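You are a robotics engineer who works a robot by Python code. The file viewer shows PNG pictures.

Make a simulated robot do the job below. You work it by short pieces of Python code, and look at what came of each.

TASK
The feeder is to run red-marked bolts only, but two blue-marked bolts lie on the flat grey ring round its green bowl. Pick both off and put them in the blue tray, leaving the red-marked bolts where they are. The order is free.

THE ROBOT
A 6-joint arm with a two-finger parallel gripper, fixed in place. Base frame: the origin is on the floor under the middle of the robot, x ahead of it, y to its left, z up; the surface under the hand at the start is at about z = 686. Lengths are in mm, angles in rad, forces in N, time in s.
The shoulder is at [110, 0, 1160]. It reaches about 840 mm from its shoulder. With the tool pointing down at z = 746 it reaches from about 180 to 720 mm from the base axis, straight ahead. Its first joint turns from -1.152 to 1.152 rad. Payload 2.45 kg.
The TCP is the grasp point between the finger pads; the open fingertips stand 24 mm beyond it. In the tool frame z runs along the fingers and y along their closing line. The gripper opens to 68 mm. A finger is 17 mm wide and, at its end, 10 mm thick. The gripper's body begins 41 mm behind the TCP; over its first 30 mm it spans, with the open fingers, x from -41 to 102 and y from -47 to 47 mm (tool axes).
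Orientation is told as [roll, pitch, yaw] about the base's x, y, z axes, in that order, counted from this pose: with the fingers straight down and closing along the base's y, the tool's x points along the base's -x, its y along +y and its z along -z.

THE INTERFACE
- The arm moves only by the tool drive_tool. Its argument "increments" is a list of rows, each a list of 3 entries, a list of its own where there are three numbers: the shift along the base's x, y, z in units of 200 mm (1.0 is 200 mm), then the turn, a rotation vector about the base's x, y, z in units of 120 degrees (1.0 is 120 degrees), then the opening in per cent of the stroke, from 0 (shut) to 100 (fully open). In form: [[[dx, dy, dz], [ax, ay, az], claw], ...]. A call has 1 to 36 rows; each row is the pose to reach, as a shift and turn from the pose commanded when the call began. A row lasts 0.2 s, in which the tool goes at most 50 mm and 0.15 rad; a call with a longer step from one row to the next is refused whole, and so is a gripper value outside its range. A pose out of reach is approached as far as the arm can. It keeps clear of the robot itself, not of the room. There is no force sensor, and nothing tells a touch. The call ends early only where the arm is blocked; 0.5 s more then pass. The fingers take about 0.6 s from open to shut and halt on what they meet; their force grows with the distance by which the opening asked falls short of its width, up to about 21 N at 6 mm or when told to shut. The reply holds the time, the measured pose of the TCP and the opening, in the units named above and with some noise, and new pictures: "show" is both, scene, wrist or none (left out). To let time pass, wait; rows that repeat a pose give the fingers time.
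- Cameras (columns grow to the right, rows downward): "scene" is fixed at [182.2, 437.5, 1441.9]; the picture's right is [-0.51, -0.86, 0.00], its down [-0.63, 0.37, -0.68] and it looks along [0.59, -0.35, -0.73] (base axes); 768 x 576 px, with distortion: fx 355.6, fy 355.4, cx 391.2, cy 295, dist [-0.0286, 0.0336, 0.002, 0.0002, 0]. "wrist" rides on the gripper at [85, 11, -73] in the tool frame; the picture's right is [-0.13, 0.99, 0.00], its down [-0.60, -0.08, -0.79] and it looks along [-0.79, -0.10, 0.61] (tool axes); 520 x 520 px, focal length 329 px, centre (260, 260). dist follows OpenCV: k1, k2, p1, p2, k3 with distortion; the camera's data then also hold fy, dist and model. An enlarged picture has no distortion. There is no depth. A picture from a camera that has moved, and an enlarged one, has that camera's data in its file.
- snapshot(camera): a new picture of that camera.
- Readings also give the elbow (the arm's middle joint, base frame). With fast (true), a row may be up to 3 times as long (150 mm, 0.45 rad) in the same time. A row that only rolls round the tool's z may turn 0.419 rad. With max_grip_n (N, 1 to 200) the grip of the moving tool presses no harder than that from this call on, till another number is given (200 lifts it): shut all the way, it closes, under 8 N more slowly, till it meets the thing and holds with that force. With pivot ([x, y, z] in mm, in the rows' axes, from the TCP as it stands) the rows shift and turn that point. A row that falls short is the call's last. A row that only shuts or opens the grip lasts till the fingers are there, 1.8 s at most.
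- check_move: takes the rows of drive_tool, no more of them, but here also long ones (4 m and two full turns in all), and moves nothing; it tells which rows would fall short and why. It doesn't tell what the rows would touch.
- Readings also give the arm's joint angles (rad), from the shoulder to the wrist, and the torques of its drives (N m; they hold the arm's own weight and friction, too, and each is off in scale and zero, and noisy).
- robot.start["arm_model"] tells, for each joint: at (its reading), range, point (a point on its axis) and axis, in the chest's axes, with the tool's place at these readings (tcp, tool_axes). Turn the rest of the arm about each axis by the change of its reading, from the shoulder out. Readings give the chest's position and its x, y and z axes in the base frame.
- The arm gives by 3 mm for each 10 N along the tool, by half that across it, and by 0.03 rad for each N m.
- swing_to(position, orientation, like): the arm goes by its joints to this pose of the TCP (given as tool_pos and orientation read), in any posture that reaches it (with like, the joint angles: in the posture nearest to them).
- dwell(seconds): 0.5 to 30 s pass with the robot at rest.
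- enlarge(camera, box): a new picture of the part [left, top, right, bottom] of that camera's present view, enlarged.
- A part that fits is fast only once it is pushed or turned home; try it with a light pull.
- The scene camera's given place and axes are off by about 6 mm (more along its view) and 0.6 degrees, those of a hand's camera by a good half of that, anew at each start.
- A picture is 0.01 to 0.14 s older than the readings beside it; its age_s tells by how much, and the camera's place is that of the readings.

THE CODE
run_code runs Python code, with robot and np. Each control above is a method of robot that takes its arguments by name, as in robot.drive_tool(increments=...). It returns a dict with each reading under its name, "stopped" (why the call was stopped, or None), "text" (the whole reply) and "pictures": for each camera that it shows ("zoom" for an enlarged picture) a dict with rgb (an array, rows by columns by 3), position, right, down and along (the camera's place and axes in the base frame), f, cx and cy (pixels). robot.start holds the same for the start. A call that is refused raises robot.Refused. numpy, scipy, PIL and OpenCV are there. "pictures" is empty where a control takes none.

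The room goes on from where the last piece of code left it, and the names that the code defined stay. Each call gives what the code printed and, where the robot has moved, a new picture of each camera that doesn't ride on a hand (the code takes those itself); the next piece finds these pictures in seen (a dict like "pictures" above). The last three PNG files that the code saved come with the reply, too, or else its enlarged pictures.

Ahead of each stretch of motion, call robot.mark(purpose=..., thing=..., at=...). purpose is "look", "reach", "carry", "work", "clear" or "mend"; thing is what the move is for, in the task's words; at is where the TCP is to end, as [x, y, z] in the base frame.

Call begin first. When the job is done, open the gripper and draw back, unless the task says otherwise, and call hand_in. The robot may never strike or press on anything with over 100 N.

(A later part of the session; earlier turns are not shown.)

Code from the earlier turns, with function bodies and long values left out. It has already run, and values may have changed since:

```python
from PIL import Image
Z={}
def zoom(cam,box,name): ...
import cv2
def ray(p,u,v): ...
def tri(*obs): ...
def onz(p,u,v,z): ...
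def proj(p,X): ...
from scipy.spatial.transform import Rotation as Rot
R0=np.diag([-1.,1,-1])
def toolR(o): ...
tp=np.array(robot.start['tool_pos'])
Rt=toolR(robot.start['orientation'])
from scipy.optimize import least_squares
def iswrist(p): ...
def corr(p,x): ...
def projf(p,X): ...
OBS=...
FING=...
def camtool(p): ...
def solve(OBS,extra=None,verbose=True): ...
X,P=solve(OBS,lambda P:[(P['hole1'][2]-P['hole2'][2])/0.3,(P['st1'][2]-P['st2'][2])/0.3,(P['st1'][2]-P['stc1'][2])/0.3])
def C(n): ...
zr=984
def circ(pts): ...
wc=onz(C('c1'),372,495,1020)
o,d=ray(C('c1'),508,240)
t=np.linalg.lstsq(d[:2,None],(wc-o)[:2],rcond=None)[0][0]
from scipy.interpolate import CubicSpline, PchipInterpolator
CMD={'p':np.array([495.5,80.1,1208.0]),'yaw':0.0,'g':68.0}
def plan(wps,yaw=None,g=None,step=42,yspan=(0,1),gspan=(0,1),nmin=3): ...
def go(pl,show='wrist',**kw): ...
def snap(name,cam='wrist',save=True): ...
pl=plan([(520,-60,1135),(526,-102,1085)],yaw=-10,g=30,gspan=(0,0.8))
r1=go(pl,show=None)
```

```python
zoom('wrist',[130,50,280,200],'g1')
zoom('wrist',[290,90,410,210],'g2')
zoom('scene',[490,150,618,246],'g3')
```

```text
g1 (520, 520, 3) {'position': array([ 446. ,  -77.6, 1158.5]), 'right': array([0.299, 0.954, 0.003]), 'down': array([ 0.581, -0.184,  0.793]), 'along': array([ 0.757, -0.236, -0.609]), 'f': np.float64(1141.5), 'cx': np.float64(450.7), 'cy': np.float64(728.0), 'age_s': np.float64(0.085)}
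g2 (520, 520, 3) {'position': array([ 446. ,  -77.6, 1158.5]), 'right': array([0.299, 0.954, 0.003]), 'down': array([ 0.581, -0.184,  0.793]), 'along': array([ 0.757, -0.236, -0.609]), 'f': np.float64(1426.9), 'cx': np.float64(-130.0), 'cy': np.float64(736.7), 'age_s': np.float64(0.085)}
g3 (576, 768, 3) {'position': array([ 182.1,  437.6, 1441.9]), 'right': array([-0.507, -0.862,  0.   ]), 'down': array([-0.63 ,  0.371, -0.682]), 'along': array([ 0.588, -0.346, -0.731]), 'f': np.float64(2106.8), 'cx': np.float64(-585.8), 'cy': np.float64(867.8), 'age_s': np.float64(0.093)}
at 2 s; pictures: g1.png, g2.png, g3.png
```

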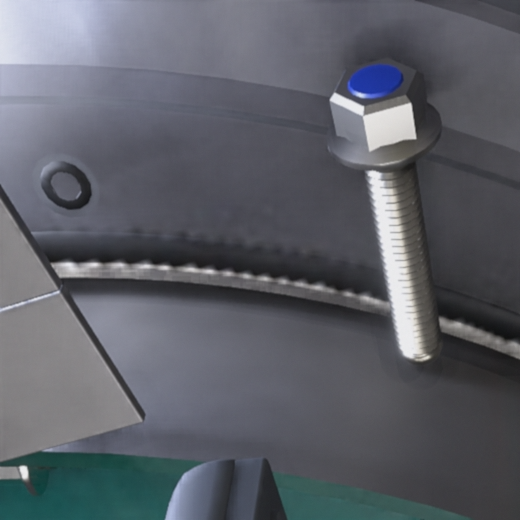

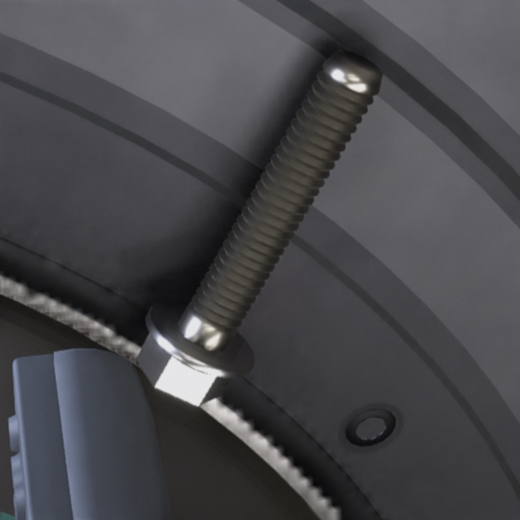

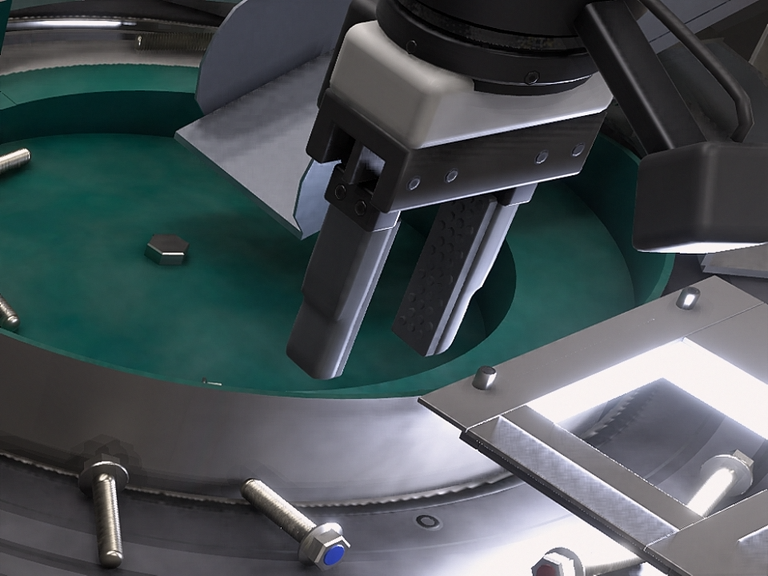

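```python
CT=np.array([[-0.1279,0.9918,0.0],[-0.6045,-0.0780,-0.7928],[-0.7863,-0.1014,0.6095]]).T  # camera axes in tool frame (approx)
R1=toolR(r1['orientation']);t1=np.array(r1['tool_pos'])
print(R1.T@(Z['W1']['position']-t1),np.round(R1.T@np.array([Z['W1'][k] for k in('right','down','along')]).T,4).T)
OBS['bluemark'].append(('g1',376,81));OBS['bluetip'].append(('g1',418,349));OBS['b2tip'].append(('g2',353,73))
OBS['hole1'].append(('g2',371,427))
OBS['hole3']=[('a1',428,283),('g1',66,185)]
OBS['platecorner']=[('a1',419,160),('g1',144,418)]
OBS['plateseam']=[('a1',466,191),('g1',61,290)]
OBS['redL'].append(('W1',406.5,310))
FG=[(n,tp+Rt@np.array(t),u,v) for n,t,u,v in FING]+[('g3',t1+R1@np.array([-8.5,-15.7,24]),392,329),('g3',t1+R1@np.array([8.5,-15.7,24]),425,357),('g1',t1+R1@np.array([8.5,-15.7,24]),266,458),('g2',t1+R1@np.array([8.5,15.7,24]),14,358)]
def key(p): return tuple(np.round(p['position'],0)) if iswrist(p) else None
def solve2(OBS,extra=None,verbose=True):
    names=list(OBS);P0=[tri(*[(corr(Z[n],X),u,v) for n,u,v in OBS[k]])[0] for k in names]
    keys=sorted({key(Z[n]) for k in names for n,u,v in OBS[k]}-{None});nk=len(keys);o=12+6*nk
    x0=np.r_[X,np.zeros(6*nk),np.ravel(P0)]
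    def cam(n,x):
        xx=x[:12].copy();k=key(Z[n])
        if k in keys: i=keys.index(k);xx[6:]+=x[12+6*i:18+6*i]
        return corr(Z[n],xx)
    def res(x):
        r=list(x[0:3]/np.array([4,4,7]))+list(x[3:6]/0.007)+list(x[6:9]/np.array([2,2,3.5]))+list(x[9:12]/0.004)
        r+=list(x[12:o]/np.tile([.4,.4,.4,.0012,.0012,.0012],nk))
        P={k:x[o+3*i:o+3+3*i] for i,k in enumerate(names)}
        cams={}
        for k in names:
            for n,u,v in OBS[k]:
                if n not in cams: cams[n]=cam(n,x)
                p=cams[n];s=max(1.0,p['f']*0.0008)*(2.5 if 'tip' in k else 1)
                r+=list((projf(p,P[k])-(u,v))/s)
        for n,Xf,u,v in FG:
            p=corr(Z[n],x);s=p['f']*(0.8 if iswrist(Z[n]) else 1.0)/np.linalg.norm(Xf-p['position'])
            r+=list((projf(p,Xf)-(u,v))/s)
        if extra: r+=list(extra(P))
        return np.array(r)
    s=least_squares(res,x0,x_scale='jac',loss='soft_l1')
    Cv=np.linalg.inv(s.jac.T@s.jac);sd=np.sqrt(np.diag(Cv))
    P={k:s.x[o+3*i:o+3+3*i] for i,k in enumerate(names)}
    if verbose:
        print('cost',s.cost,'x',np.round(s.x[:12],4));print(np.round(s.x[12:o].reshape(-1,6),4))
        for i,k in enumerate(names):
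            print(k,np.round(P[k],1),np.round(sd[o+3*i:o+3+3*i],1),[np.round(projf(cam(n,s.x),P[k])-(u,v),1).tolist() for n,u,v in OBS[k]])
        for n,Xf,u,v in FG: print(n,np.round(projf(corr(Z[n],s.x),Xf)-(u,v),1),end='; ')
    return s.x[:12],P
EX=lambda P:[(P['hole1'][2]-P['hole2'][2])/0.3,(P['hole1'][2]-P['hole3'][2])/0.3,(P['st1'][2]-P['st2'][2])/0.3,(P['st1'][2]-P['stc1'][2])/0.3]
X,P=solve2(OBS,EX)
```

```text
[ 83.80649462   9.90557035 -72.06095431] [[-0.1304  0.9915  0.0013]
 [-0.6036 -0.0783 -0.7934]
 [-0.7866 -0.1043  0.6088]]
cost 14.779961819589937 x [-8.0471e+00  1.7244e+00 -1.0774e+00 -8.7000e-03 -2.4000e-03 -6.5000e-03
  2.5622e+00 -1.2751e+00  1.0053e+00 -1.0000e-04 -7.0000e-04  1.6000e-03]
[[-1.506e-01 -1.383e-01 -8.550e-02  1.000e-04 -4.000e-04  0.000e+00]
 [ 2.632e-01  3.002e-01  1.581e-01 -3.000e-04  4.000e-04  1.000e-04]]
bluemark [ 512.4 -105.8  988.3] [0.9 0.9 1.4] [[0.8, -0.3], [0.3, -0.3], [-0.0, 0.1]]
b2tip [552.1 -44.2 983.4] [1.1 0.8 1.5] [[0.5, 0.1], [0.3, -2.1], [0.1, 1.0]]
bluetip [ 557.9 -115.2  983. ] [1.3 1.1 1.9] [[-0.4, -0.9], [-0.2, 2.0], [-0.1, -1.2]]
redL [783.8 -20.  989.1] [2.3 1.3 1.7] [[0.4, -1.1], [0.3, -0.1], [-0.2, -0.5]]
redLtip [828.2 -35.  984.5] [5.9 2.7 4.2] [[-0.6, -2.1], [-0.1, -0.7]]
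redB [ 799.   -84.9 1011.7] [3.4 2.  2.3] [[-0.1, -0.3], [-0.0, -0.1]]
hex [ 703.4 -218.7  972.5] [5.  5.5 4.9] [[1.1, 1.1], [0.3, 0.5]]
hole1 [615.3 -43.2 979.2] [1.2 0.8 1.3] [[-0.2, 1.0], [-0.7, 0.4], [0.3, 0.0]]
hole2 [768.6 -31.7 979.3] [2.  1.3 1.3] [[-0.9, 0.3], [-0.2, -0.1]]
st1 [685.3 240.7 988.3] [2.  1.3 1.7] [[0.3, -0.1], [0.1, 0.1]]
st2 [835.6 360.4 988.3] [3.1 2.1 1.7] [[0.1, 0.2], [0.0, 0.1]]
stc1 [649.8 207.6 988.3] [1.7 1.1 1.7] [[-0.7, -0.3], [-0.2, -0.3]]
stb [674.8 216.2 710.2] [2.8 1.6 3.8] [[0.8, 0.8], [0.3, 0.5]]
ctl [547.7 175.7 876.3] [1.6 1.1 2.3] [[-0.5, -0.4], [-0.2, -0.2]]
chute [ 647.6 -224.2 1002.7] [4.1 5.5 4.4] [[-0.6, -0.4], [-0.2, -0.2]]
screw [519.1 -25.5 916.5] [1.5 1.8 2.6] [[-0.2, -0.1], [-0.1, -0.1]]
hole3 [ 515.7 -159.5  979.2] [0.9 1.2 1.3] [[0.0, 0.3], [-0.0, 0.0]]
platecorner [ 527.9 -143.7 1028.7] [1.1 1.3 1.5] [[0.1, 0.2], [0.0, 0.0]]
plateseam [ 508.  -144.  1028.4] [1.  1.3 1.6] [[0.6, 0.5], [0.1, 0.1]]
d1 [-13.1 -16.6]; d1 [-5.8 -7.4]; d2 [ -3.6 -19.7]; d2 [-5.5  0.2]; c3 [0.1 1.3]; c3 [1.6 1.5]; g3 [-2.7 -2.7]; g3 [-1.2 -2.2]; g1 [12.9  7.4]; g2 [17.7 10.3];
at 2 s; pictures: none, as the robot has not moved
```

```python
CT=Rot.from_matrix(np.array([[-0.1292,0.9916,0.0],[-0.6043,-0.0780,-0.7930],[-0.7863,-0.1029,0.6094]]).T).as_matrix()
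fo=[('d1',(8.5,-34,24),242,178),('d1',(-8.5,-34,24),337,380),('d2',(8.5,34,24),176,178),('d2',(-8.5,34,24),156,395),('g1',(8.5,-15,24),266,458),('g2',(8.5,15,24),14,358)]
def rf(x):
    r=[]
    for n,t,u,v in fo:
        t=np.array(t,float);t[1]+=np.sign(t[1])*x[3];t[0]*=x[4]
        p=Z[n];c=(CT@Rot.from_rotvec(X[9:12]).as_matrix()).T@(t-x[:3])
        r+=[(p['cx']+p['f']*c[0]/c[2]-u)/p['f']*c[2],(p['cy']+p['f']*c[1]/c[2]-v)/p['f']*c[2]]
    return r
s=least_squares(rf,[85,11,-73,0.7,1]);print(np.round(s.x,2),np.round(s.fun,2));camT=s.x[:3]
def tool_from_cam(n):
    p=C(n);B=np.array([p['right'],p['down'],p['along']]).T
    Rw=B@(CT@Rot.from_rotvec(X[9:12]).as_matrix()).T
    return p['position']-Rw@camT,Rot.from_matrix(Rw@R0.T).as_euler('xyz')
print(tool_from_cam('W0'),tool_from_cam('W1'))
def ontool(n,u,v,xt=8.5):
    p=Z[n];d=CT@np.array([(u-p['cx'])/p['f'],(v-p['cy'])/p['f'],1]);return np.round(camT+d*(xt-camT[0])/d[0],1)
print([ontool('W1',u,v) for u,v in [(165,232),(175,228),(147,305),(135,310),(340,215),(358,298)]])
# axis from the shank's edges
a=onz(C('g1'),392,175,987);b=onz(C('g1'),417,340,983.6);print(a,b,np.degrees(np.arctan2(b[1]-a[1],b[0]-a[0])))
```

```text
[ 83.56  13.82 -72.62   0.9    0.95] [-0.02  0.02  0.03 -0.23  0.04 -0.1  -0.    0.2  -0.02  0.01 -0.02  0.1 ]
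(array([ 496.70059638,   80.33079059, 1207.53576803]), array([ 0.001178  , -0.00120301,  0.00029067])) (array([ 526.7740722 , -103.04945078, 1084.26017416]), array([ 0.00304368, -0.00062464, -0.17422914]))
[array([  8.5, -27.3,   0.2]), array([  8.5, -24.1,   1.6]), array([  8.5, -27.5, -27. ]), array([  8.5, -30.6, -28.4]), array([ 8.5, 29. ,  0.7]), array([  8.5,  29.2, -29.2])]
[ 525.6 -108.6  987. ] [ 555.5 -114.9  983.6] -11.898315174124972
at 2 s; pictures: none, as the robot has not moved
```

```python
robot.mark(purpose='reach',thing='first blue-marked bolt',at=[531.3,-109.4,1005.5])
pl=plan([(530.5,-108,1050),(531.3,-109.4,1025),(531.3,-109.4,1005.5)],yaw=-11.8,g=22,step=22,yspan=(0,0.6),gspan=(0,0.4))
print(np.round(pl[1],1),np.round(pl[3],1))
r2=go(pl,show=None)
s2=snap('W2')
zoom('wrist',[180,110,340,270],'h1')
zoom('scene',[500,180,596,252],'h2')
```

```text
[[ 527.2 -103.5 1078.6]
 [ 529.1 -106.  1065.6]
 [ 530.7 -108.4 1045.7]
 [ 531.3 -109.4 1025.6]
 [ 531.3 -109.4 1012.2]
 [ 531.3 -109.4 1005.5]] [28.3 25.  22.  22.  22.  22. ]
time: 3.6
tool_pos: [532.5, -108.1, 1004.3]
orientation: [0.004, 0.001, -0.206]
gripper_width: 22.4
joint angles: [0.253, 0.534, 0.0, 1.878, 0.005, 0.733, -0.049]
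joint torques: [-0.01, -9.77, -0.57, -3.68, -0.04, 0.0, 0.21]
elbow: [289.8, -44.5, 1415.1]
joints allow a turn about the tool's z of: [2.967, -2.967]
chest position: [110.4, 0.2, 1159.3]
chest axes: [[1.0, 0.0, 0.0], [0.0, 1.0, 0.0], [0.0, 0.0, 1.0]]
stopped None cmd {'p': array([ 531.3, -109.4, 1005.5]), 'yaw': -11.8, 'g': 22.0}
W2 [ 453.   -80.6 1077.7] None None
h1 (520, 520, 3) {'position': array([ 453. ,  -80.6, 1077.7]), 'right': array([0.329, 0.944, 0.003]), 'down': array([ 0.577, -0.204,  0.791]), 'along': array([ 0.748, -0.259, -0.612]), 'f': np.float64(1070.2), 'cx': np.float64(260.0), 'cy': np.float64(487.5), 'age_s': np.float64(0.077)}
h2 (576, 768, 3) {'position': array([ 182.1,  437.5, 1442. ]), 'right': array([-0.507, -0.862,  0.   ]), 'down': array([-0.63 ,  0.371, -0.682]), 'along': array([ 0.588, -0.346, -0.731]), 'f': np.float64(2807.4), 'cx': np.float64(-861.2), 'cy': np.float64(917.6), 'age_s': np.float64(0.085)}
at 4 s; pictures: scene, W2.png, h1.png, h2.png
```

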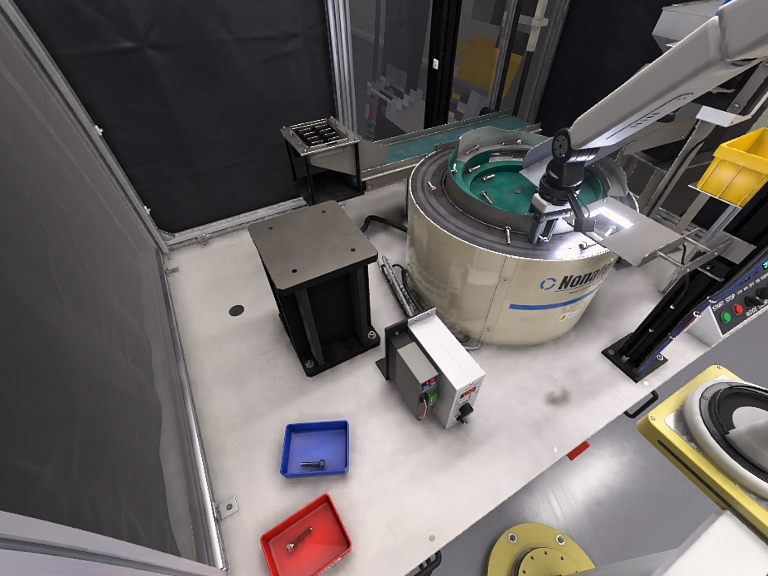

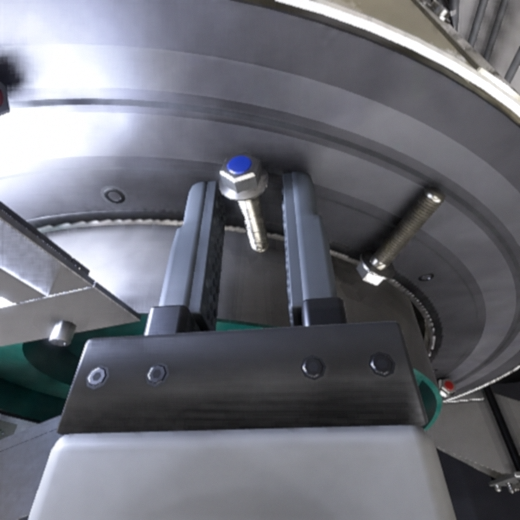

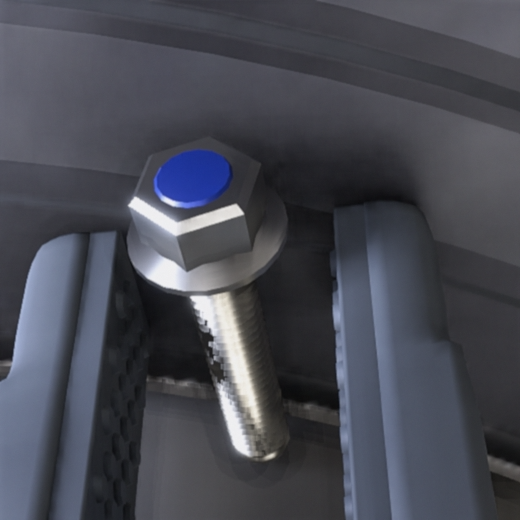

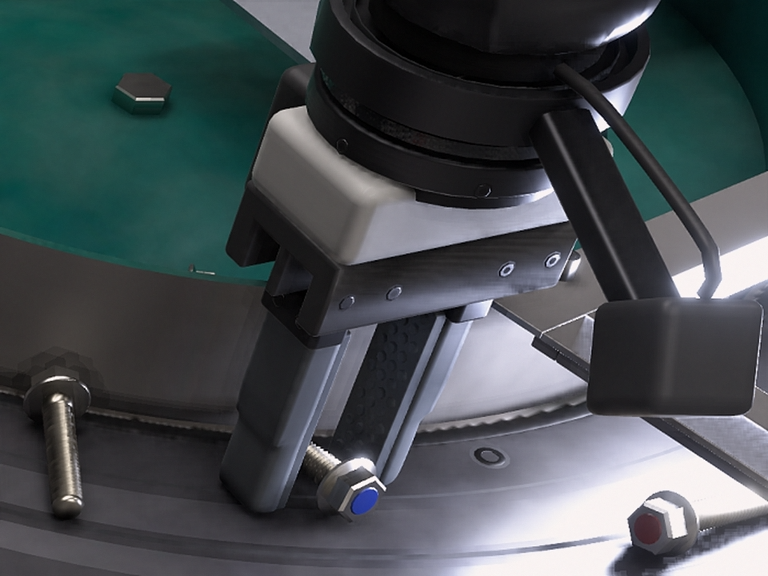

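```python
OBS['bluemark'].append(('h1',193,179));OBS['bluetip'].append(('h1',260,440));OBS['hole3'].append(('W2',114,195.5));OBS['hole1'].append(('W2',426,277))
OBS['b2tip'].append(('W2',433,196));OBS['platecorner'].append(('W2',140,319))
X,P=solve2(OBS,EX,verbose=False)
for k in('bluemark','bluetip','b2tip','hole1','hole3','platecorner'):print(k,np.round(P[k],1))
print(tool_from_cam('W2'))
robot.mark(purpose='reach',thing='first blue-marked bolt',at=CMD['p'].tolist())
r3=robot.drive_tool(increments=[[[0,0,0],[0,0,0],0]]);CMD['g']=0
print(r3['text'])
zoom('wrist',[180,110,340,270],'h3')
```

```text
bluemark [ 512.4 -105.6  988.3]
bluetip [ 557.9 -114.7  983. ]
b2tip [552.2 -44.1 983.2]
hole1 [615.5 -43.  979. ]
hole3 [ 515.7 -159.4  979. ]
platecorner [ 528.1 -143.7 1028.3]
(array([ 532.53042821, -108.61916472, 1003.34500985]), array([ 0.00356905,  0.00249516, -0.20609338]))
time: 4.2
tool_pos: [532.5, -107.4, 1006.5]
orientation: [0.001, -0.003, -0.206]
gripper_width: 6.9
joint angles: [0.251, 0.531, 0.0, 1.881, 0.002, 0.728, -0.047]
joint torques: [0.7, -8.78, -0.53, -3.76, 0.05, 0.16, 0.12]
elbow: [289.0, -48.8, 1419.3]
joints allow a turn about the tool's z of: [2.967, -2.967]
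chest position: [110.4, 0.2, 1159.3]
chest axes: [[1.0, 0.0, 0.0], [0.0, 1.0, 0.0], [0.0, 0.0, 1.0]]
h3 (520, 520, 3) {'position': array([ 452.3,  -80.1, 1077.8]), 'right': array([0.331, 0.944, 0.001]), 'down': array([ 0.572, -0.202,  0.795]), 'along': array([ 0.751, -0.262, -0.606]), 'f': np.float64(1070.2), 'cx': np.float64(260.0), 'cy': np.float64(487.5), 'age_s': np.float64(0.077)}
at 4 s; pictures: scene, h3.png
```

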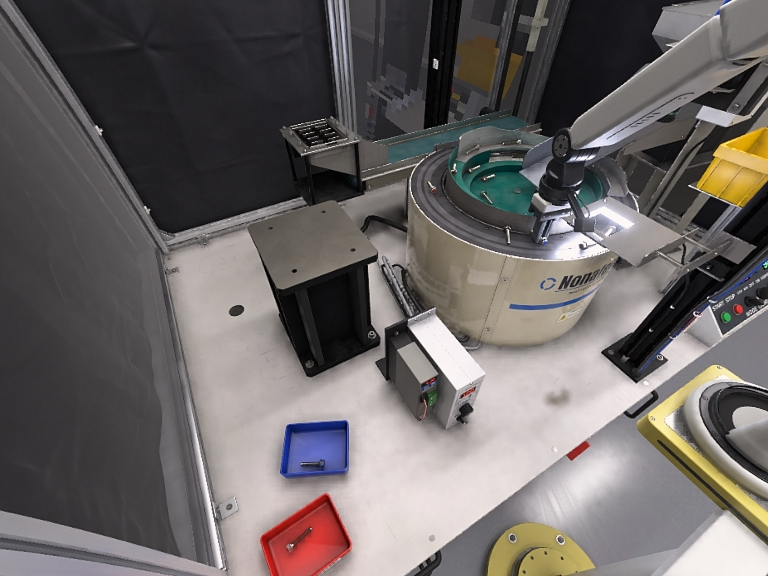

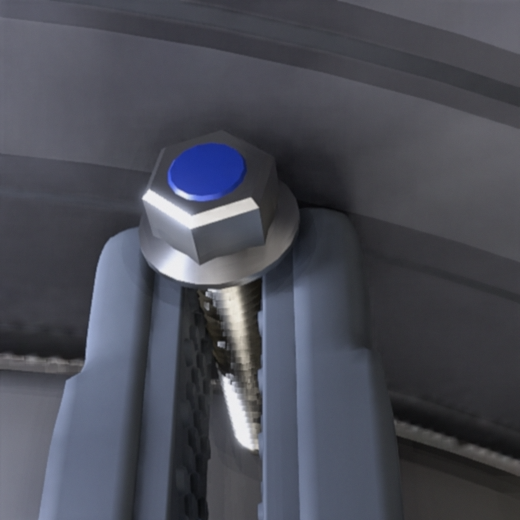

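```python
for zz in (710,716,722):
    c=np.array([onz(C('e6'),u,v,zz)[:2] for u,v in [(148,104),(608,73),(607,440),(102,478)]]);print('tray',zz,c.tolist(),c.mean(0))
print('sample bolt',onz(C('e6'),258,402,692),onz(C('e6'),432,398,697))
print('controller',[onz(C('e4'),u,v,885).tolist() for u,v in [(456,183),(690,76)]],[onz(C('S0'),u,v,865).tolist() for u,v in [(486,373),(458,392),(420,382)]])
print('stand',[onz(C('e1'),u,v,988).tolist() for u,v in [(655,312),(210,478),(180,472),(38,180)]])
print('wall',[onz(C('S0'),u,v,686).tolist() for u,v in [(172,320),(197,440),(222,560)]])
c=np.array([onz(C('e6'),u,v,716)[:2] for u,v in [(148,104),(608,73),(607,440),(102,478)]]);TC=c.mean(0)
eL=(c[0]-c[1]+c[3]-c[2]);eL/=np.linalg.norm(eL);eS=np.array([eL[1],-eL[0]]);print(TC,eL,eS,np.degrees(np.arctan2(eL[1],eL[0])))
for q in (onz(C('e6'),258,402,692),onz(C('e6'),432,398,697)): print((q[:2]-TC)@eL,(q[:2]-TC)@eS)
T1=TC+22*eL+12*eS;print(T1)
pl=plan([(531,-107,1040),(526,-80,1072),(510,60,1062),(500,250,985),(T1[0]-1,T1[1]-25,850),(T1[0],T1[1],775)],yaw=64,g=0,yspan=(0.15,0.9),step=45)
for q,y in zip(pl[1],pl[2]):print(np.round(q),round(y))
print(robot.check_move(increments=pl[0])['text'])
```

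```text
tray 710 [[556.7, 483.5], [499.3, 366.1], [410.1, 408.8], [467.3, 526.2]] [483.35 446.15]
tray 716 [[553.7, 483.2], [496.8, 366.7], [408.2, 409.1], [465.0, 525.5]] [480.925 446.125]
tray 722 [[550.6, 482.9], [494.2, 367.4], [406.4, 409.4], [462.7, 524.9]] [478.475 446.15 ]
sample bolt [471.7 485.6 692. ] [447.3 444.4 697. ]
controller [[555.3, 243.4, 885.0], [555.1, 127.4, 885.0]] [[386.1, 125.9, 865.0], [381.6, 193.6, 865.0], [431.6, 240.9, 865.0]]
stand [[649.9, 207.7, 988.0], [650.3, 394.1, 988.0], [658.8, 402.7, 988.0], [863.2, 401.3, 988.0]]
wall [[1002.3, 659.8, 686.0], [629.7, 658.3, 686.0], [396.0, 656.0, 686.0]]
[480.925 446.125] [0.43870488 0.8986312 ] [ 0.8986312  -0.43870488] 63.97872332825685
31.426413930206316 -25.607747997185083
-16.301590467337057 -29.459708047352162
[501.36008176 460.63042773]
[ 531. -109. 1018.] -12
[ 531. -106. 1044.] -12
[ 526.  -82. 1072.] -12
[ 520.  -37. 1071.] -10
[ 515.    7. 1067.] -4
[ 511.   52. 1063.] 2
[ 507.   96. 1055.] 8
[ 504.  138. 1041.] 14
[ 502.  179. 1022.] 20
[ 500.  219. 1001.] 27
[500. 259. 980.] 33
[500. 299. 959.] 39
[500. 338. 937.] 45
[500. 375. 913.] 51
[500. 410. 884.] 57
[500. 437. 848.] 64
[501. 451. 812.] 64
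[501. 458. 788.] 64
[501. 461. 775.] 64
every row is in reach
at 4 s; pictures: scene
```

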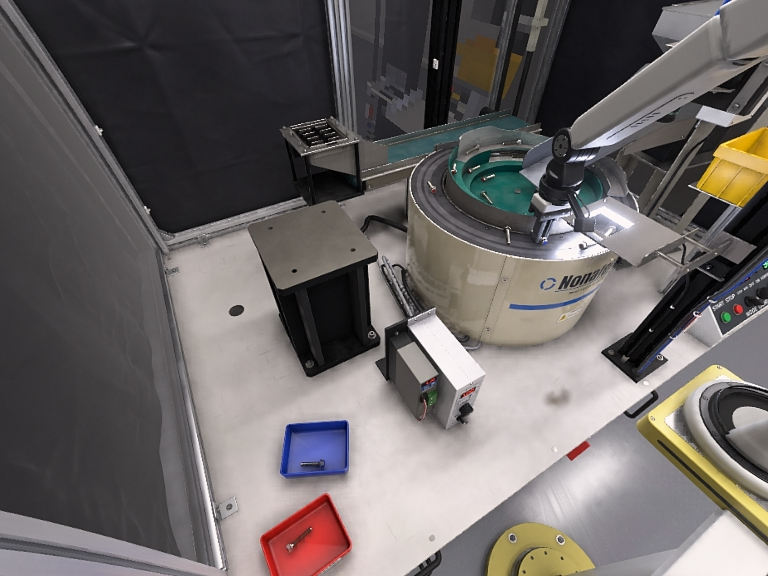

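```python
robot.mark(purpose='carry',thing='first blue-marked bolt to the blue tray',at=[T1[0],T1[1],716])
r4=go(pl,show=None)
s4=snap('W4')
zoom('scene',[266,400,370,478],'i1')
zoom('wrist',[130,20,390,280],'i2')
```

```text
time: 8.4
tool_pos: [501.2, 463.2, 773.8]
orientation: [0.003, 0.001, 1.118]
gripper_width: 6.8
joint angles: [-0.867, 1.543, 0.0, 0.693, 0.002, 0.908, -0.251]
joint torques: [0.19, -15.25, -0.54, -4.16, -0.02, -0.03, 0.19]
elbow: [315.5, 242.4, 1138.8]
joints allow a turn about the tool's z of: [3.142, -2.618]
chest position: [110.4, 0.2, 1159.3]
chest axes: [[1.0, 0.0, 0.0], [0.0, 1.0, 0.0], [0.0, 0.0, 1.0]]
stopped None cmd {'p': array([501.36008176, 460.63042773, 775.        ]), 'yaw': 64.0, 'g': 0.0}
W4 [454.5 390.9 847.8] None None
i1 (576, 768, 3) {'position': array([ 182.1,  437.6, 1441.9]), 'right': array([-0.507, -0.862,  0.   ]), 'down': array([-0.63 ,  0.371, -0.682]), 'along': array([ 0.588, -0.346, -0.731]), 'f': np.float64(2610.6), 'cx': np.float64(923.5), 'cy': np.float64(-771.9), 'age_s': np.float64(0.08)}
i2 (520, 520, 3) {'position': array([454.5, 390.9, 847.8]), 'right': array([-0.834,  0.552,  0.002]), 'down': array([0.338, 0.508, 0.792]), 'along': array([ 0.436,  0.662, -0.61 ]), 'f': np.float64(658.6), 'cx': np.float64(260.0), 'cy': np.float64(480.0), 'age_s': np.float64(0.072)}
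at 8 s; pictures: scene, W4.png, i1.png, i2.png
```

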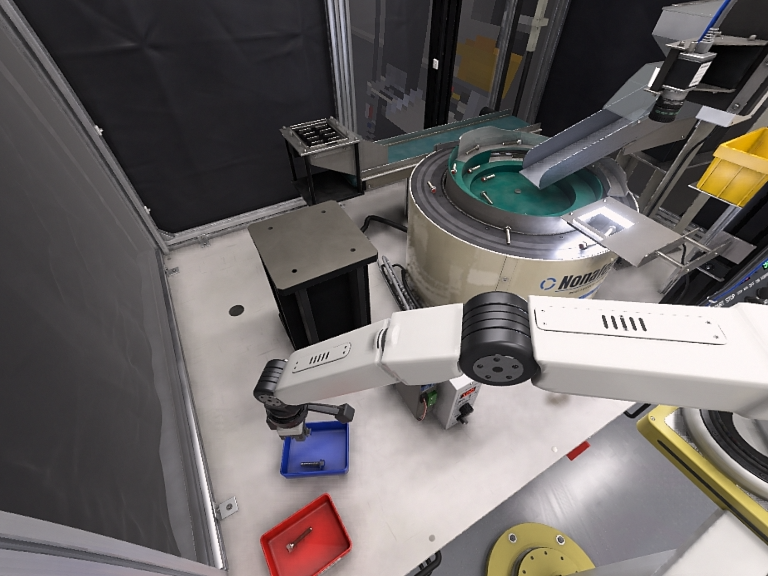

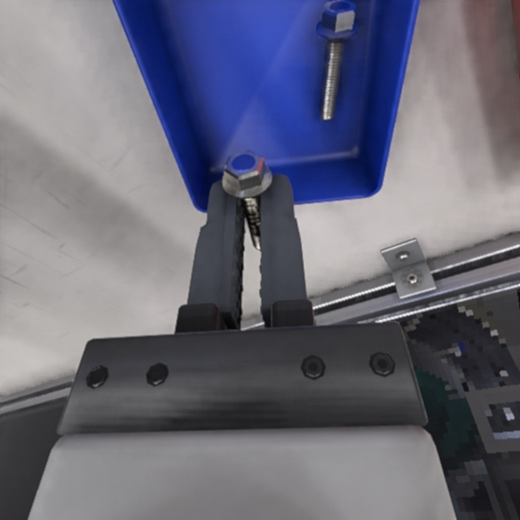

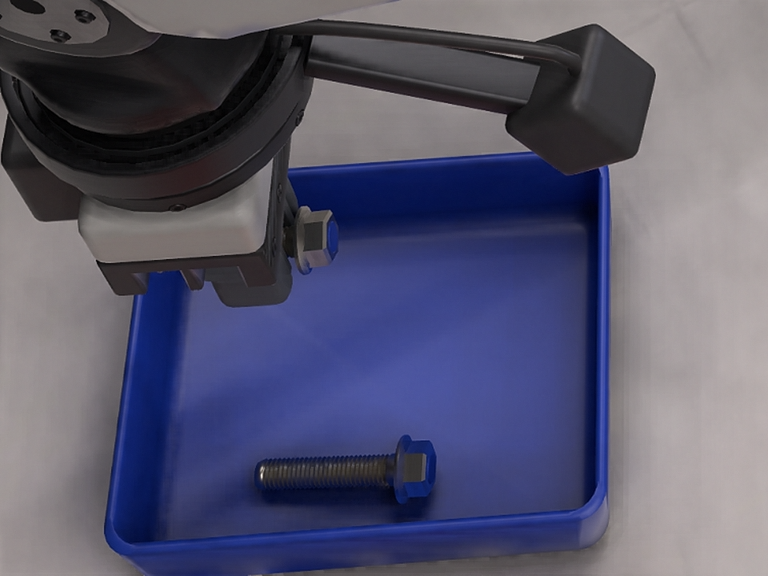

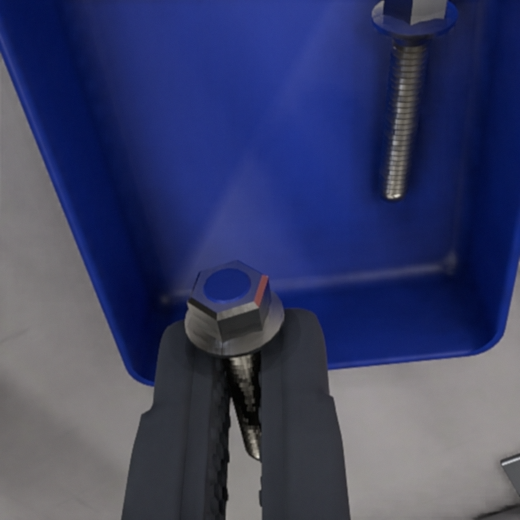

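```python
zoom('wrist',[290,0,390,130],'i3')
zoom('scene',[400,110,560,230],'i4')
zoom('scene',[500,130,660,250],'i5')
```

```text
i3 (520, 520, 3) {'position': array([454.5, 390.9, 847.8]), 'right': array([-0.834,  0.552,  0.002]), 'down': array([0.338, 0.508, 0.792]), 'along': array([ 0.436,  0.662, -0.61 ]), 'f': np.float64(1317.1), 'cx': np.float64(-60.0), 'cy': np.float64(1040.0), 'age_s': np.float64(0.072)}
i4 (576, 768, 3) {'position': array([ 182.1,  437.6, 1441.9]), 'right': array([-0.507, -0.862,  0.   ]), 'down': array([-0.63 ,  0.371, -0.682]), 'along': array([ 0.588, -0.346, -0.731]), 'f': np.float64(1682.6), 'cx': np.float64(-39.5), 'cy': np.float64(884.4), 'age_s': np.float64(0.08)}
i5 (576, 768, 3) {'position': array([ 182.1,  437.6, 1441.9]), 'right': array([-0.507, -0.862,  0.   ]), 'down': array([-0.63 ,  0.371, -0.682]), 'along': array([ 0.588, -0.346, -0.731]), 'f': np.float64(1687.2), 'cx': np.float64(-516.1), 'cy': np.float64(790.7), 'age_s': np.float64(0.08)}
at 8 s; pictures: i3.png, i4.png, i5.png
```

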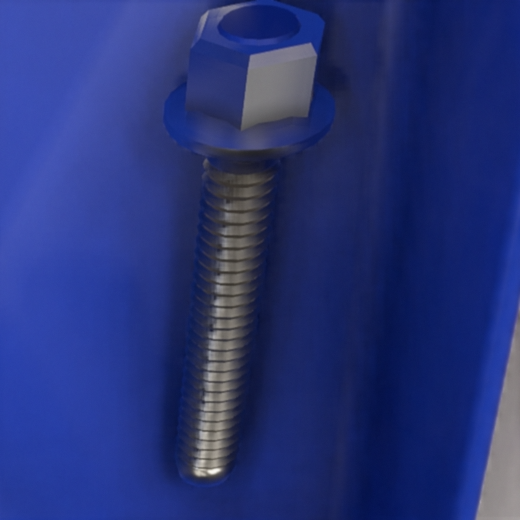

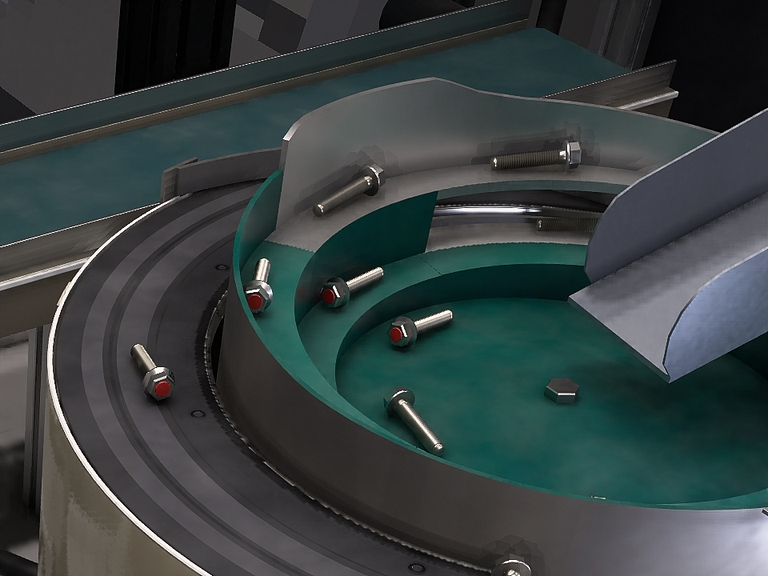

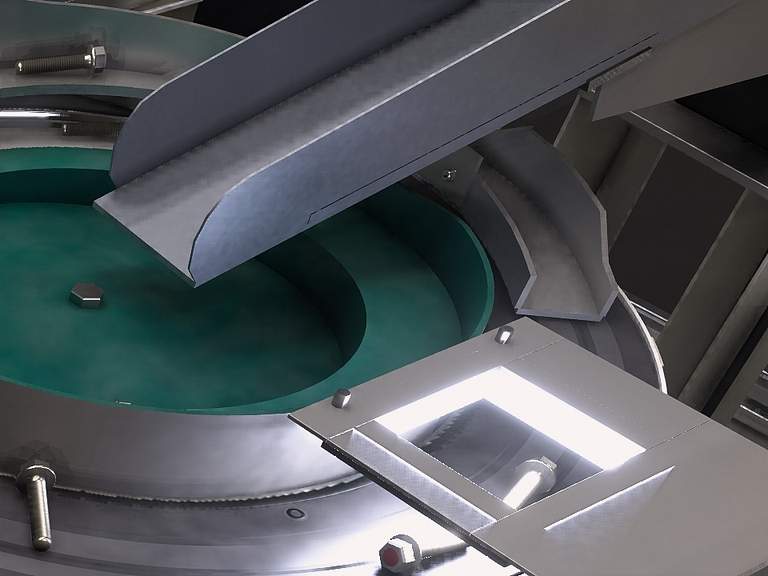

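```python
OBS['smark']=[('i1',431,469),('i3',259,23)]
OBS['stip']=[('i1',259,474),('i3',204,467)]
OBS['trim']=[('i1',110,546),('W4',379,194)]
X,P=solve2(OBS,EX,verbose=False)
print(np.round(X,4))
for k in('smark','stip','trim','bluemark','b2tip','hole1','chute'):print(k,np.round(P[k],1),tri(*[(C(n),u,v) for n,u,v in OBS[k]]))
print(np.linalg.norm(P['smark']-P['stip']),np.linalg.norm(P['bluemark']-P['bluetip']))
print(tool_from_cam('W4'))
zr_t=P['trim'][2]
print([onz(C('W4'),u,v,zr_t).tolist() for u,v in [(113,0),(195,207),(300,204),(379,194),(420,0)]])
print(proj(Z['i5'],onz(Z['a1'],546,338,993)))
```

```text
[-7.1350e+00  1.7625e+00 -1.9031e+00 -9.8000e-03 -3.7000e-03 -8.6000e-03
  2.2644e+00 -1.0825e+00  8.6040e-01  9.0000e-04  1.0000e-03  4.0000e-04]
smark [449.1 444.  689.5] (array([449. , 443.9, 689.6]), [0.0, 0.0])
stip [473.1 485.3 685.1] (array([472.9, 485.2, 685.1]), [0.1, 0.1])
trim [464.1 523.1 714. ] (array([464.1, 523.1, 714. ]), [0.2, 0.2])
bluemark [ 512.4 -105.7  988.3] (array([ 512.6, -105.9,  987.8]), [0.1, 0.4, 0.7, 0.3])
b2tip [552.1 -44.1 983.2] (array([552.5, -44.4, 982.8]), [0.0, 0.7, 0.8, 0.2])
hole1 [615.3 -43.  978.9] (array([615.3, -43. , 979. ]), [0.6, 0.5, 0.5, 0.2])
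chute [ 648.  -223.9 1002.5] (array([ 648.6, -224.7, 1001.9]), [0.4, 0.4])
48.0463110420529 46.66503618447621
(array([501.58403706, 461.20726662, 773.71541387]), array([2.42292339e-03, 4.61326906e-04, 1.11581827e+00]))
[[510.4, 393.7, 714.0], [550.4, 476.6, 714.0], [501.7, 506.3, 714.0], [464.0, 523.0, 714.0], [427.2, 448.8, 714.0]]
[390.2 557.3]
at 8 s; pictures: none, as the robot has not moved
```

```python
T1=TC+19*eL+12*eS
robot.mark(purpose='carry',thing='first blue-marked bolt to the blue tray',at=[T1[0],T1[1],712.5])
pl=plan([(T1[0],T1[1],740),(T1[0],T1[1],712.5)],step=24)
print(np.round(pl[1],1))
r5=go(pl,show=None)
s5=snap('W5')
zoom('wrist',[180,60,440,320],'j1')
```

```text
[[500.8 459.4 764.6]
 [500.1 458.  743.8]
 [500.  457.9 722.9]
 [500.  457.9 712.5]]
time: 9.7
tool_pos: [501.0, 457.5, 711.4]
orientation: [0.003, 0.002, 1.118]
gripper_width: 6.8
joint angles: [-0.864, 1.82, 0.0, 0.335, 0.002, 0.988, -0.255]
joint torques: [0.37, -14.4, -0.57, -4.93, 0.0, 0.02, 0.17]
elbow: [305.1, 227.8, 1052.2]
joints allow a turn about the tool's z of: [3.142, -2.618]
chest position: [110.4, 0.2, 1159.3]
chest axes: [[1.0, 0.0, 0.0], [0.0, 1.0, 0.0], [0.0, 0.0, 1.0]]
stopped None cmd {'p': array([500.04396711, 457.93453414, 712.5       ]), 'yaw': 64.0, 'g': 0.0}
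W5 [454.9 385.9 784.2] None None
j1 (520, 520, 3) {'position': array([454.9, 385.9, 784.2]), 'right': array([-0.834,  0.552,  0.004]), 'down': array([0.339, 0.508, 0.792]), 'along': array([ 0.435,  0.662, -0.611]), 'f': np.float64(658.6), 'cx': np.float64(160.0), 'cy': np.float64(400.0), 'age_s': np.float64(0.071)}
at 10 s; pictures: scene, W5.png, j1.png
```

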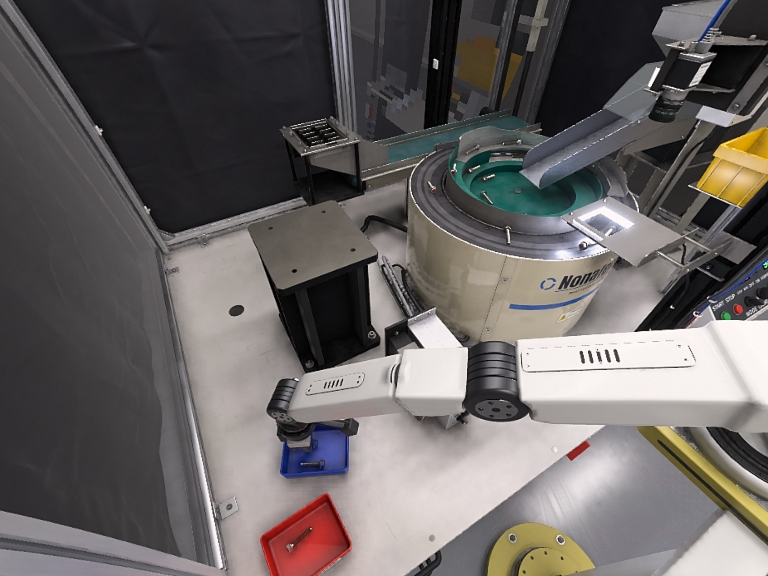

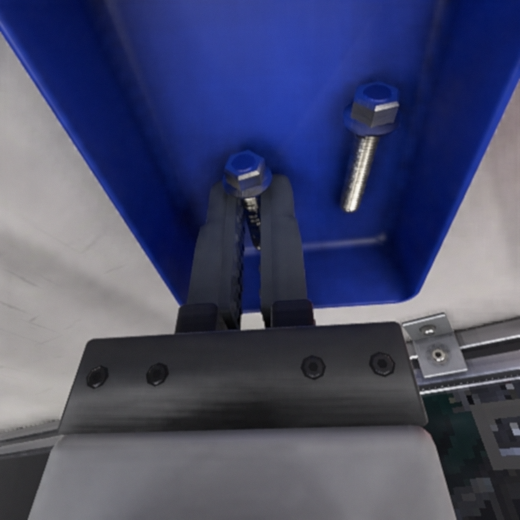

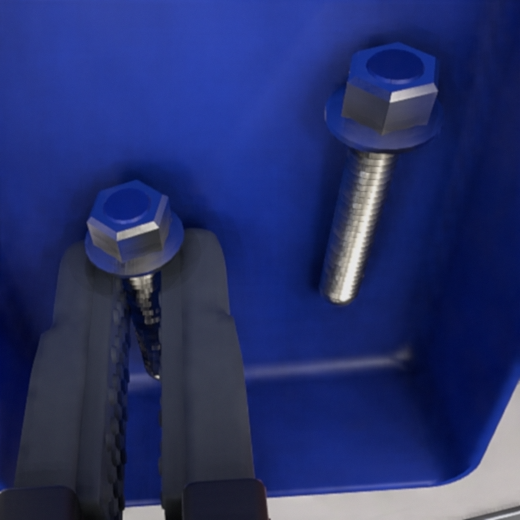

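```python
OBS['smark'].append(('j1',395,66));OBS['stip'].append(('j1',340,291))
X,P=solve2(OBS,EX,verbose=False)
for k in('smark','stip','bluemark','b2tip','hole1'):print(k,np.round(P[k],1),tri(*[(C(n),u,v) for n,u,v in OBS[k]]))
print(tool_from_cam('W5'))
def green(n):
    a=cv2.GaussianBlur(Z[n]['rgb'],(3,3),0).astype(int);return (a[...,1]-a[...,0]>22)&(a[...,1]>=a[...,2]-4)
E={}
g=green('a1');E['a1']=[(u,np.where(g[:260,u])[0].max()+.5) for u in range(10,400,30)]
g=green('a2');E['a2']=[(u,np.where(g[:,u])[0].min()-.5) for u in range(10,380,30)]
g=green('W1');E['W1']=[(u,np.where(g[:,u])[0].min()-.5) for u in list(range(215,290,12))+[345,355,365,375] if g[:,u].any()]
g=green('W2');E['W2']=[(u,np.where(g[:,u])[0].min()-.5) for u in list(range(222,270,10))+[420,428,436] if g[:,u].any()]
print(E)
def rr(x):
    r=[]
    for n,L in E.items():
        for u,v in L:
            o,d=ray(C(n),u,v);q=o+d*(x[3]-o[2])/d[2];r.append(np.linalg.norm(q[:2]-x[:2])-x[2])
    return r
s=least_squares(rr,[701,-215,175,1020],loss='soft_l1');print(np.round(s.x,1),np.round(s.fun,1));RIM=s.x
fl=tri((C('a1'),103,236),(C('b1'),275,375),(C('g2'),200,345));print('flange',fl)
for n,u,v in [('a1',103,236),('b1',275,375),('g2',200,345)]:print(onz(C(n),u,v,987.4))
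a=onz(C('g2'),208,327,987);b=onz(C('g2'),350,80,983.4);print(a,b,np.degrees(np.arctan2(b[1]-a[1],b[0]-a[0])))
a=onz(C('b1'),282,360,987);b=onz(C('b1'),357,75,983.4);print(a,b,np.degrees(np.arctan2(b[1]-a[1],b[0]-a[0])))
```

```text
smark [449.2 444.7 686.2] (array([449.3, 444.8, 686.2]), [0.2, 0.4, 0.3])
stip [473.6 486.9 681.6] (array([473.3, 486.4, 682.1]), [0.2, 0.4, 0.3])
bluemark [ 512.4 -105.8  988.1] (array([ 512.6, -106. ,  987.7]), [0.1, 0.5, 0.7, 0.4])
b2tip [552.1 -44.1 983. ] (array([552.4, -44.3, 982.7]), [0.1, 0.7, 0.8, 0.2])
hole1 [615.4 -42.9 978.7] (array([615.3, -43. , 978.8]), [0.6, 0.4, 0.6, 0.2])
(array([501.80888009, 456.09667575, 710.09979133]), array([0.00427719, 0.00127105, 1.11585229]))
{'a1': [(10, np.float64(97.5)), (40, np.float64(108.5)), (70, np.float64(118.5)), (100, np.float64(126.5)), (130, np.float64(134.5)), (160, np.float64(141.5)), (190, np.float64(146.5)), (220, np.float64(150.5)), (250, np.float64(154.5)), (280, np.float64(156.5)), (310, np.float64(158.5)), (340, np.float64(159.5)), (370, np.float64(159.5))], 'a2': [(10, np.float64(281.5)), (40, np.float64(289.5)), (70, np.float64(299.5)), (100, np.float64(309.5)), (130, np.float64(320.5)), (160, np.float64(332.5)), (190, np.float64(345.5)), (220, np.float64(359.5)), (250, np.float64(374.5)), (280, np.float64(390.5)), (310, np.float64(407.5)), (340, np.float64(426.5)), (370, np.float64(446.5))], 'W1': [(215, np.float64(187.5)), (227, np.float64(189.5)), (239, np.float64(192.5)), (251, np.float64(195.5)), (263, np.float64(199.5)), (275, np.float64(202.5)), (287, np.float64(206.5)), (345, np.float64(236.5)), (355, np.float64(243.5)), (365, np.float64(252.5)), (375, np.float64(263.5))], 'W2': [(222, np.float64(320.5)), (232, np.float64(321.5)), (242, np.float64(323.5)), (252, np.float64(324.5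)), (420, np.float64(372.5)), (428, np.float64(378.5)), (436, np.float64(386.5))]}
[ 710.  -229.5  187.5 1019.8] [-1.1 -0.7 -0.2 -0.3  0.2  0.7  0.5  0.2  0.5  0.1  0.2  0.3  0.3 -0.9
 -0.6 -0.7 -0.5 -0.4 -0.3 -0.3 -0.3 -0.3 -0.3 -0.2 -0.4 -0.4  0.1  0.4
  0.2  0.2 -0.1  0.5  0.7  0.4  0.6  0.4  0.3  0.3  0.4 -0.2  0.   0.1
  0.1  0.2]
flange (array([583.5, -67.4, 988.1]), [1.0, 0.8, 0.6])
[585.4 -69.3 987.4]
[583.4 -66.9 987.4]
[583.5 -67.8 987.4]
[581.  -66.3 987. ] [551.9 -44.8 983.4] 143.5418393978878
[581.9 -65.5 987. ] [552.8 -44.  983.4] 143.5418393978878
at 10 s; pictures: none, as the robot has not moved
```

```python
robot.mark(purpose='carry',thing='first blue-marked bolt to the blue tray',at=[T1[0],T1[1],707.5])
r6=robot.drive_tool(increments=[[[0,0,-5/200],[0,0,0],0]]);CMD['p'][2]-=5
robot.mark(purpose='clear',thing='first blue-marked bolt',at=[T1[0],T1[1],707.5])
r6=robot.drive_tool(increments=[[[0,0,0],[0,0,0],24/68*100]]);CMD['g']=24
print(r6['text'])
s6=snap('W6')
H2=np.array([589.5,-71.9,988.2]);ax2=np.array([np.cos(np.radians(143.6)),np.sin(np.radians(143.6))]);G2=H2[:2]+20*ax2
def camat(p,yaw):
    Rw=toolR([0,0,np.radians(yaw)]);B=Rw@CT@Rot.from_rotvec(X[9:12]).as_matrix()
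    return dict(position=np.array(p)+Rw@camT,right=B[:,0],down=B[:,1],along=B[:,2],f=329.3,cx=260,cy=260)
for hv in [(564,-46,1075),(566,-44,1075),(568,-42,1075),(566,-46,1080)]:
    c=camat(hv,143.6);d=c['position']-H2;q=H2+d*(RIM[3]-H2[2])/d[2]
    print(hv,projf(c,H2).round(),'rim clear',round(np.linalg.norm(q[:2]-RIM[:2])-RIM[2],1),'facing',np.degrees(np.arcsin(d@np.r_[-ax2*0.993,0.115]/np.linalg.norm(d))).round())
```

```text
time: 10.8
tool_pos: [500.8, 458.1, 707.9]
orientation: [0.003, -0.001, 1.118]
gripper_width: 23.7
joint angles: [-0.864, 1.85, 0.0, 0.286, 0.002, 1.002, -0.255]
joint torques: [0.54, -14.2, -0.57, -4.2, -0.05, 0.03, 0.18]
elbow: [301.1, 225.9, 1043.2]
joints allow a turn about the tool's z of: [3.142, -2.618]
chest position: [110.4, 0.2, 1159.3]
chest axes: [[1.0, 0.0, 0.0], [0.0, 1.0, 0.0], [0.0, 0.0, 1.0]]
W6 [454.2 386.3 780.8] None None
(564, -46, 1075) [255.  25.] rim clear 1.3 facing 23.0
(566, -44, 1075) [262.  25.] rim clear 1.4 facing 23.0
(568, -42, 1075) [269.  25.] rim clear 1.5 facing 24.0
(566, -46, 1080) [259.  25.] rim clear 1.4 facing 23.0
at 11 s; pictures: scene, W6.png
```

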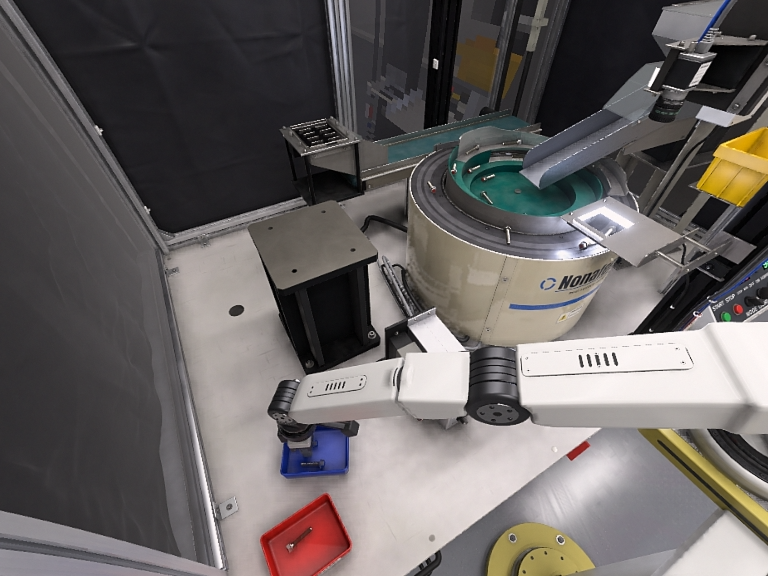

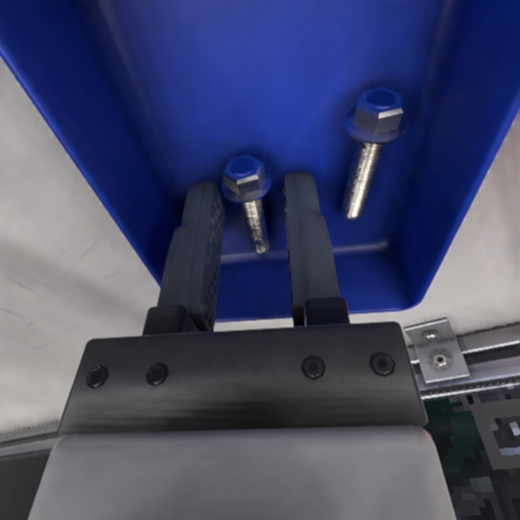

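```python
robot.mark(purpose='reach',thing='second blue-marked bolt',at=[float(G2[0]),float(G2[1]),1005.5])
pl=plan([(T1[0],T1[1]-1,750),(500,437,848),(501,375,920),(508,250,1000),(535,70,1072),(565,-45,1075)],yaw=143.6,g=24,yspan=(0.12,0.92),step=45)
for q,y in zip(pl[1],pl[2]):print(np.round(q),round(y))
ck=robot.check_move(increments=pl[0])['text'];print(ck)
if 'every row is in reach' in ck:
    r7=go(pl,show=None)
    s7=snap('W7')
    zoom('wrist',[200,0,330,130],'k1')
    zoom('scene',[266,410,370,488],'k2')
```

```text
[500. 458. 720.] 64
[500. 457. 744.] 64
[500. 454. 781.] 64
[500. 445. 823.] 68
[500. 430. 863.] 75
[500. 402. 895.] 81
[501. 370. 924.] 87
[502. 336. 950.] 93
[504. 300. 973.] 99
[507. 263. 993.] 105
[ 510.  225. 1013.] 111
[ 515.  187. 1033.] 117
[ 521.  149. 1051.] 123
[ 528.  109. 1066.] 129
[ 535.   67. 1072.] 135
[ 545.   26. 1074.] 141
[ 555.  -10. 1075.] 144
[ 561.  -33. 1075.] 144
[ 565.  -45. 1075.] 144
every row is in reach
time: 15.0
tool_pos: [565.7, -45.8, 1072.8]
orientation: [-0.001, -0.003, 2.507]
gripper_width: 23.7
joint angles: [0.099, 0.456, 0.0, 1.756, 0.002, 0.93, -2.609]
joint torques: [0.11, -9.65, -0.58, -4.54, -0.11, -0.07, 0.22]
elbow: [271.3, -16.3, 1429.4]
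joints allow a turn about the tool's z of: [5.585, -0.349]
chest position: [110.4, 0.2, 1159.3]
chest axes: [[1.0, 0.0, 0.0], [0.0, 1.0, 0.0], [0.0, 0.0, 1.0]]
stopped None cmd {'p': array([ 565.,  -45., 1075.]), 'yaw': 143.6, 'g': 24.0}
W7 [ 629.4 -104.4 1145.6] None None
k1 (520, 520, 3) {'position': array([ 629.4, -104.4, 1145.6]), 'right': array([-0.692, -0.722, -0.   ]), 'down': array([-0.44 ,  0.421,  0.794]), 'along': array([-0.573,  0.549, -0.608]), 'f': np.float64(1317.1), 'cx': np.float64(240.0), 'cy': np.float64(1040.0), 'age_s': np.float64(0.066)}
k2 (576, 768, 3) {'position': array([ 182.1,  437.5, 1441.9]), 'right': array([-0.507, -0.862,  0.   ]), 'down': array([-0.63 ,  0.371, -0.682]), 'along': array([ 0.588, -0.346, -0.731]), 'f': np.float64(2610.6), 'cx': np.float64(923.5), 'cy': np.float64(-845.5), 'age_s': np.float64(0.074)}
at 15 s; pictures: scene, W7.png, k1.png, k2.png
```

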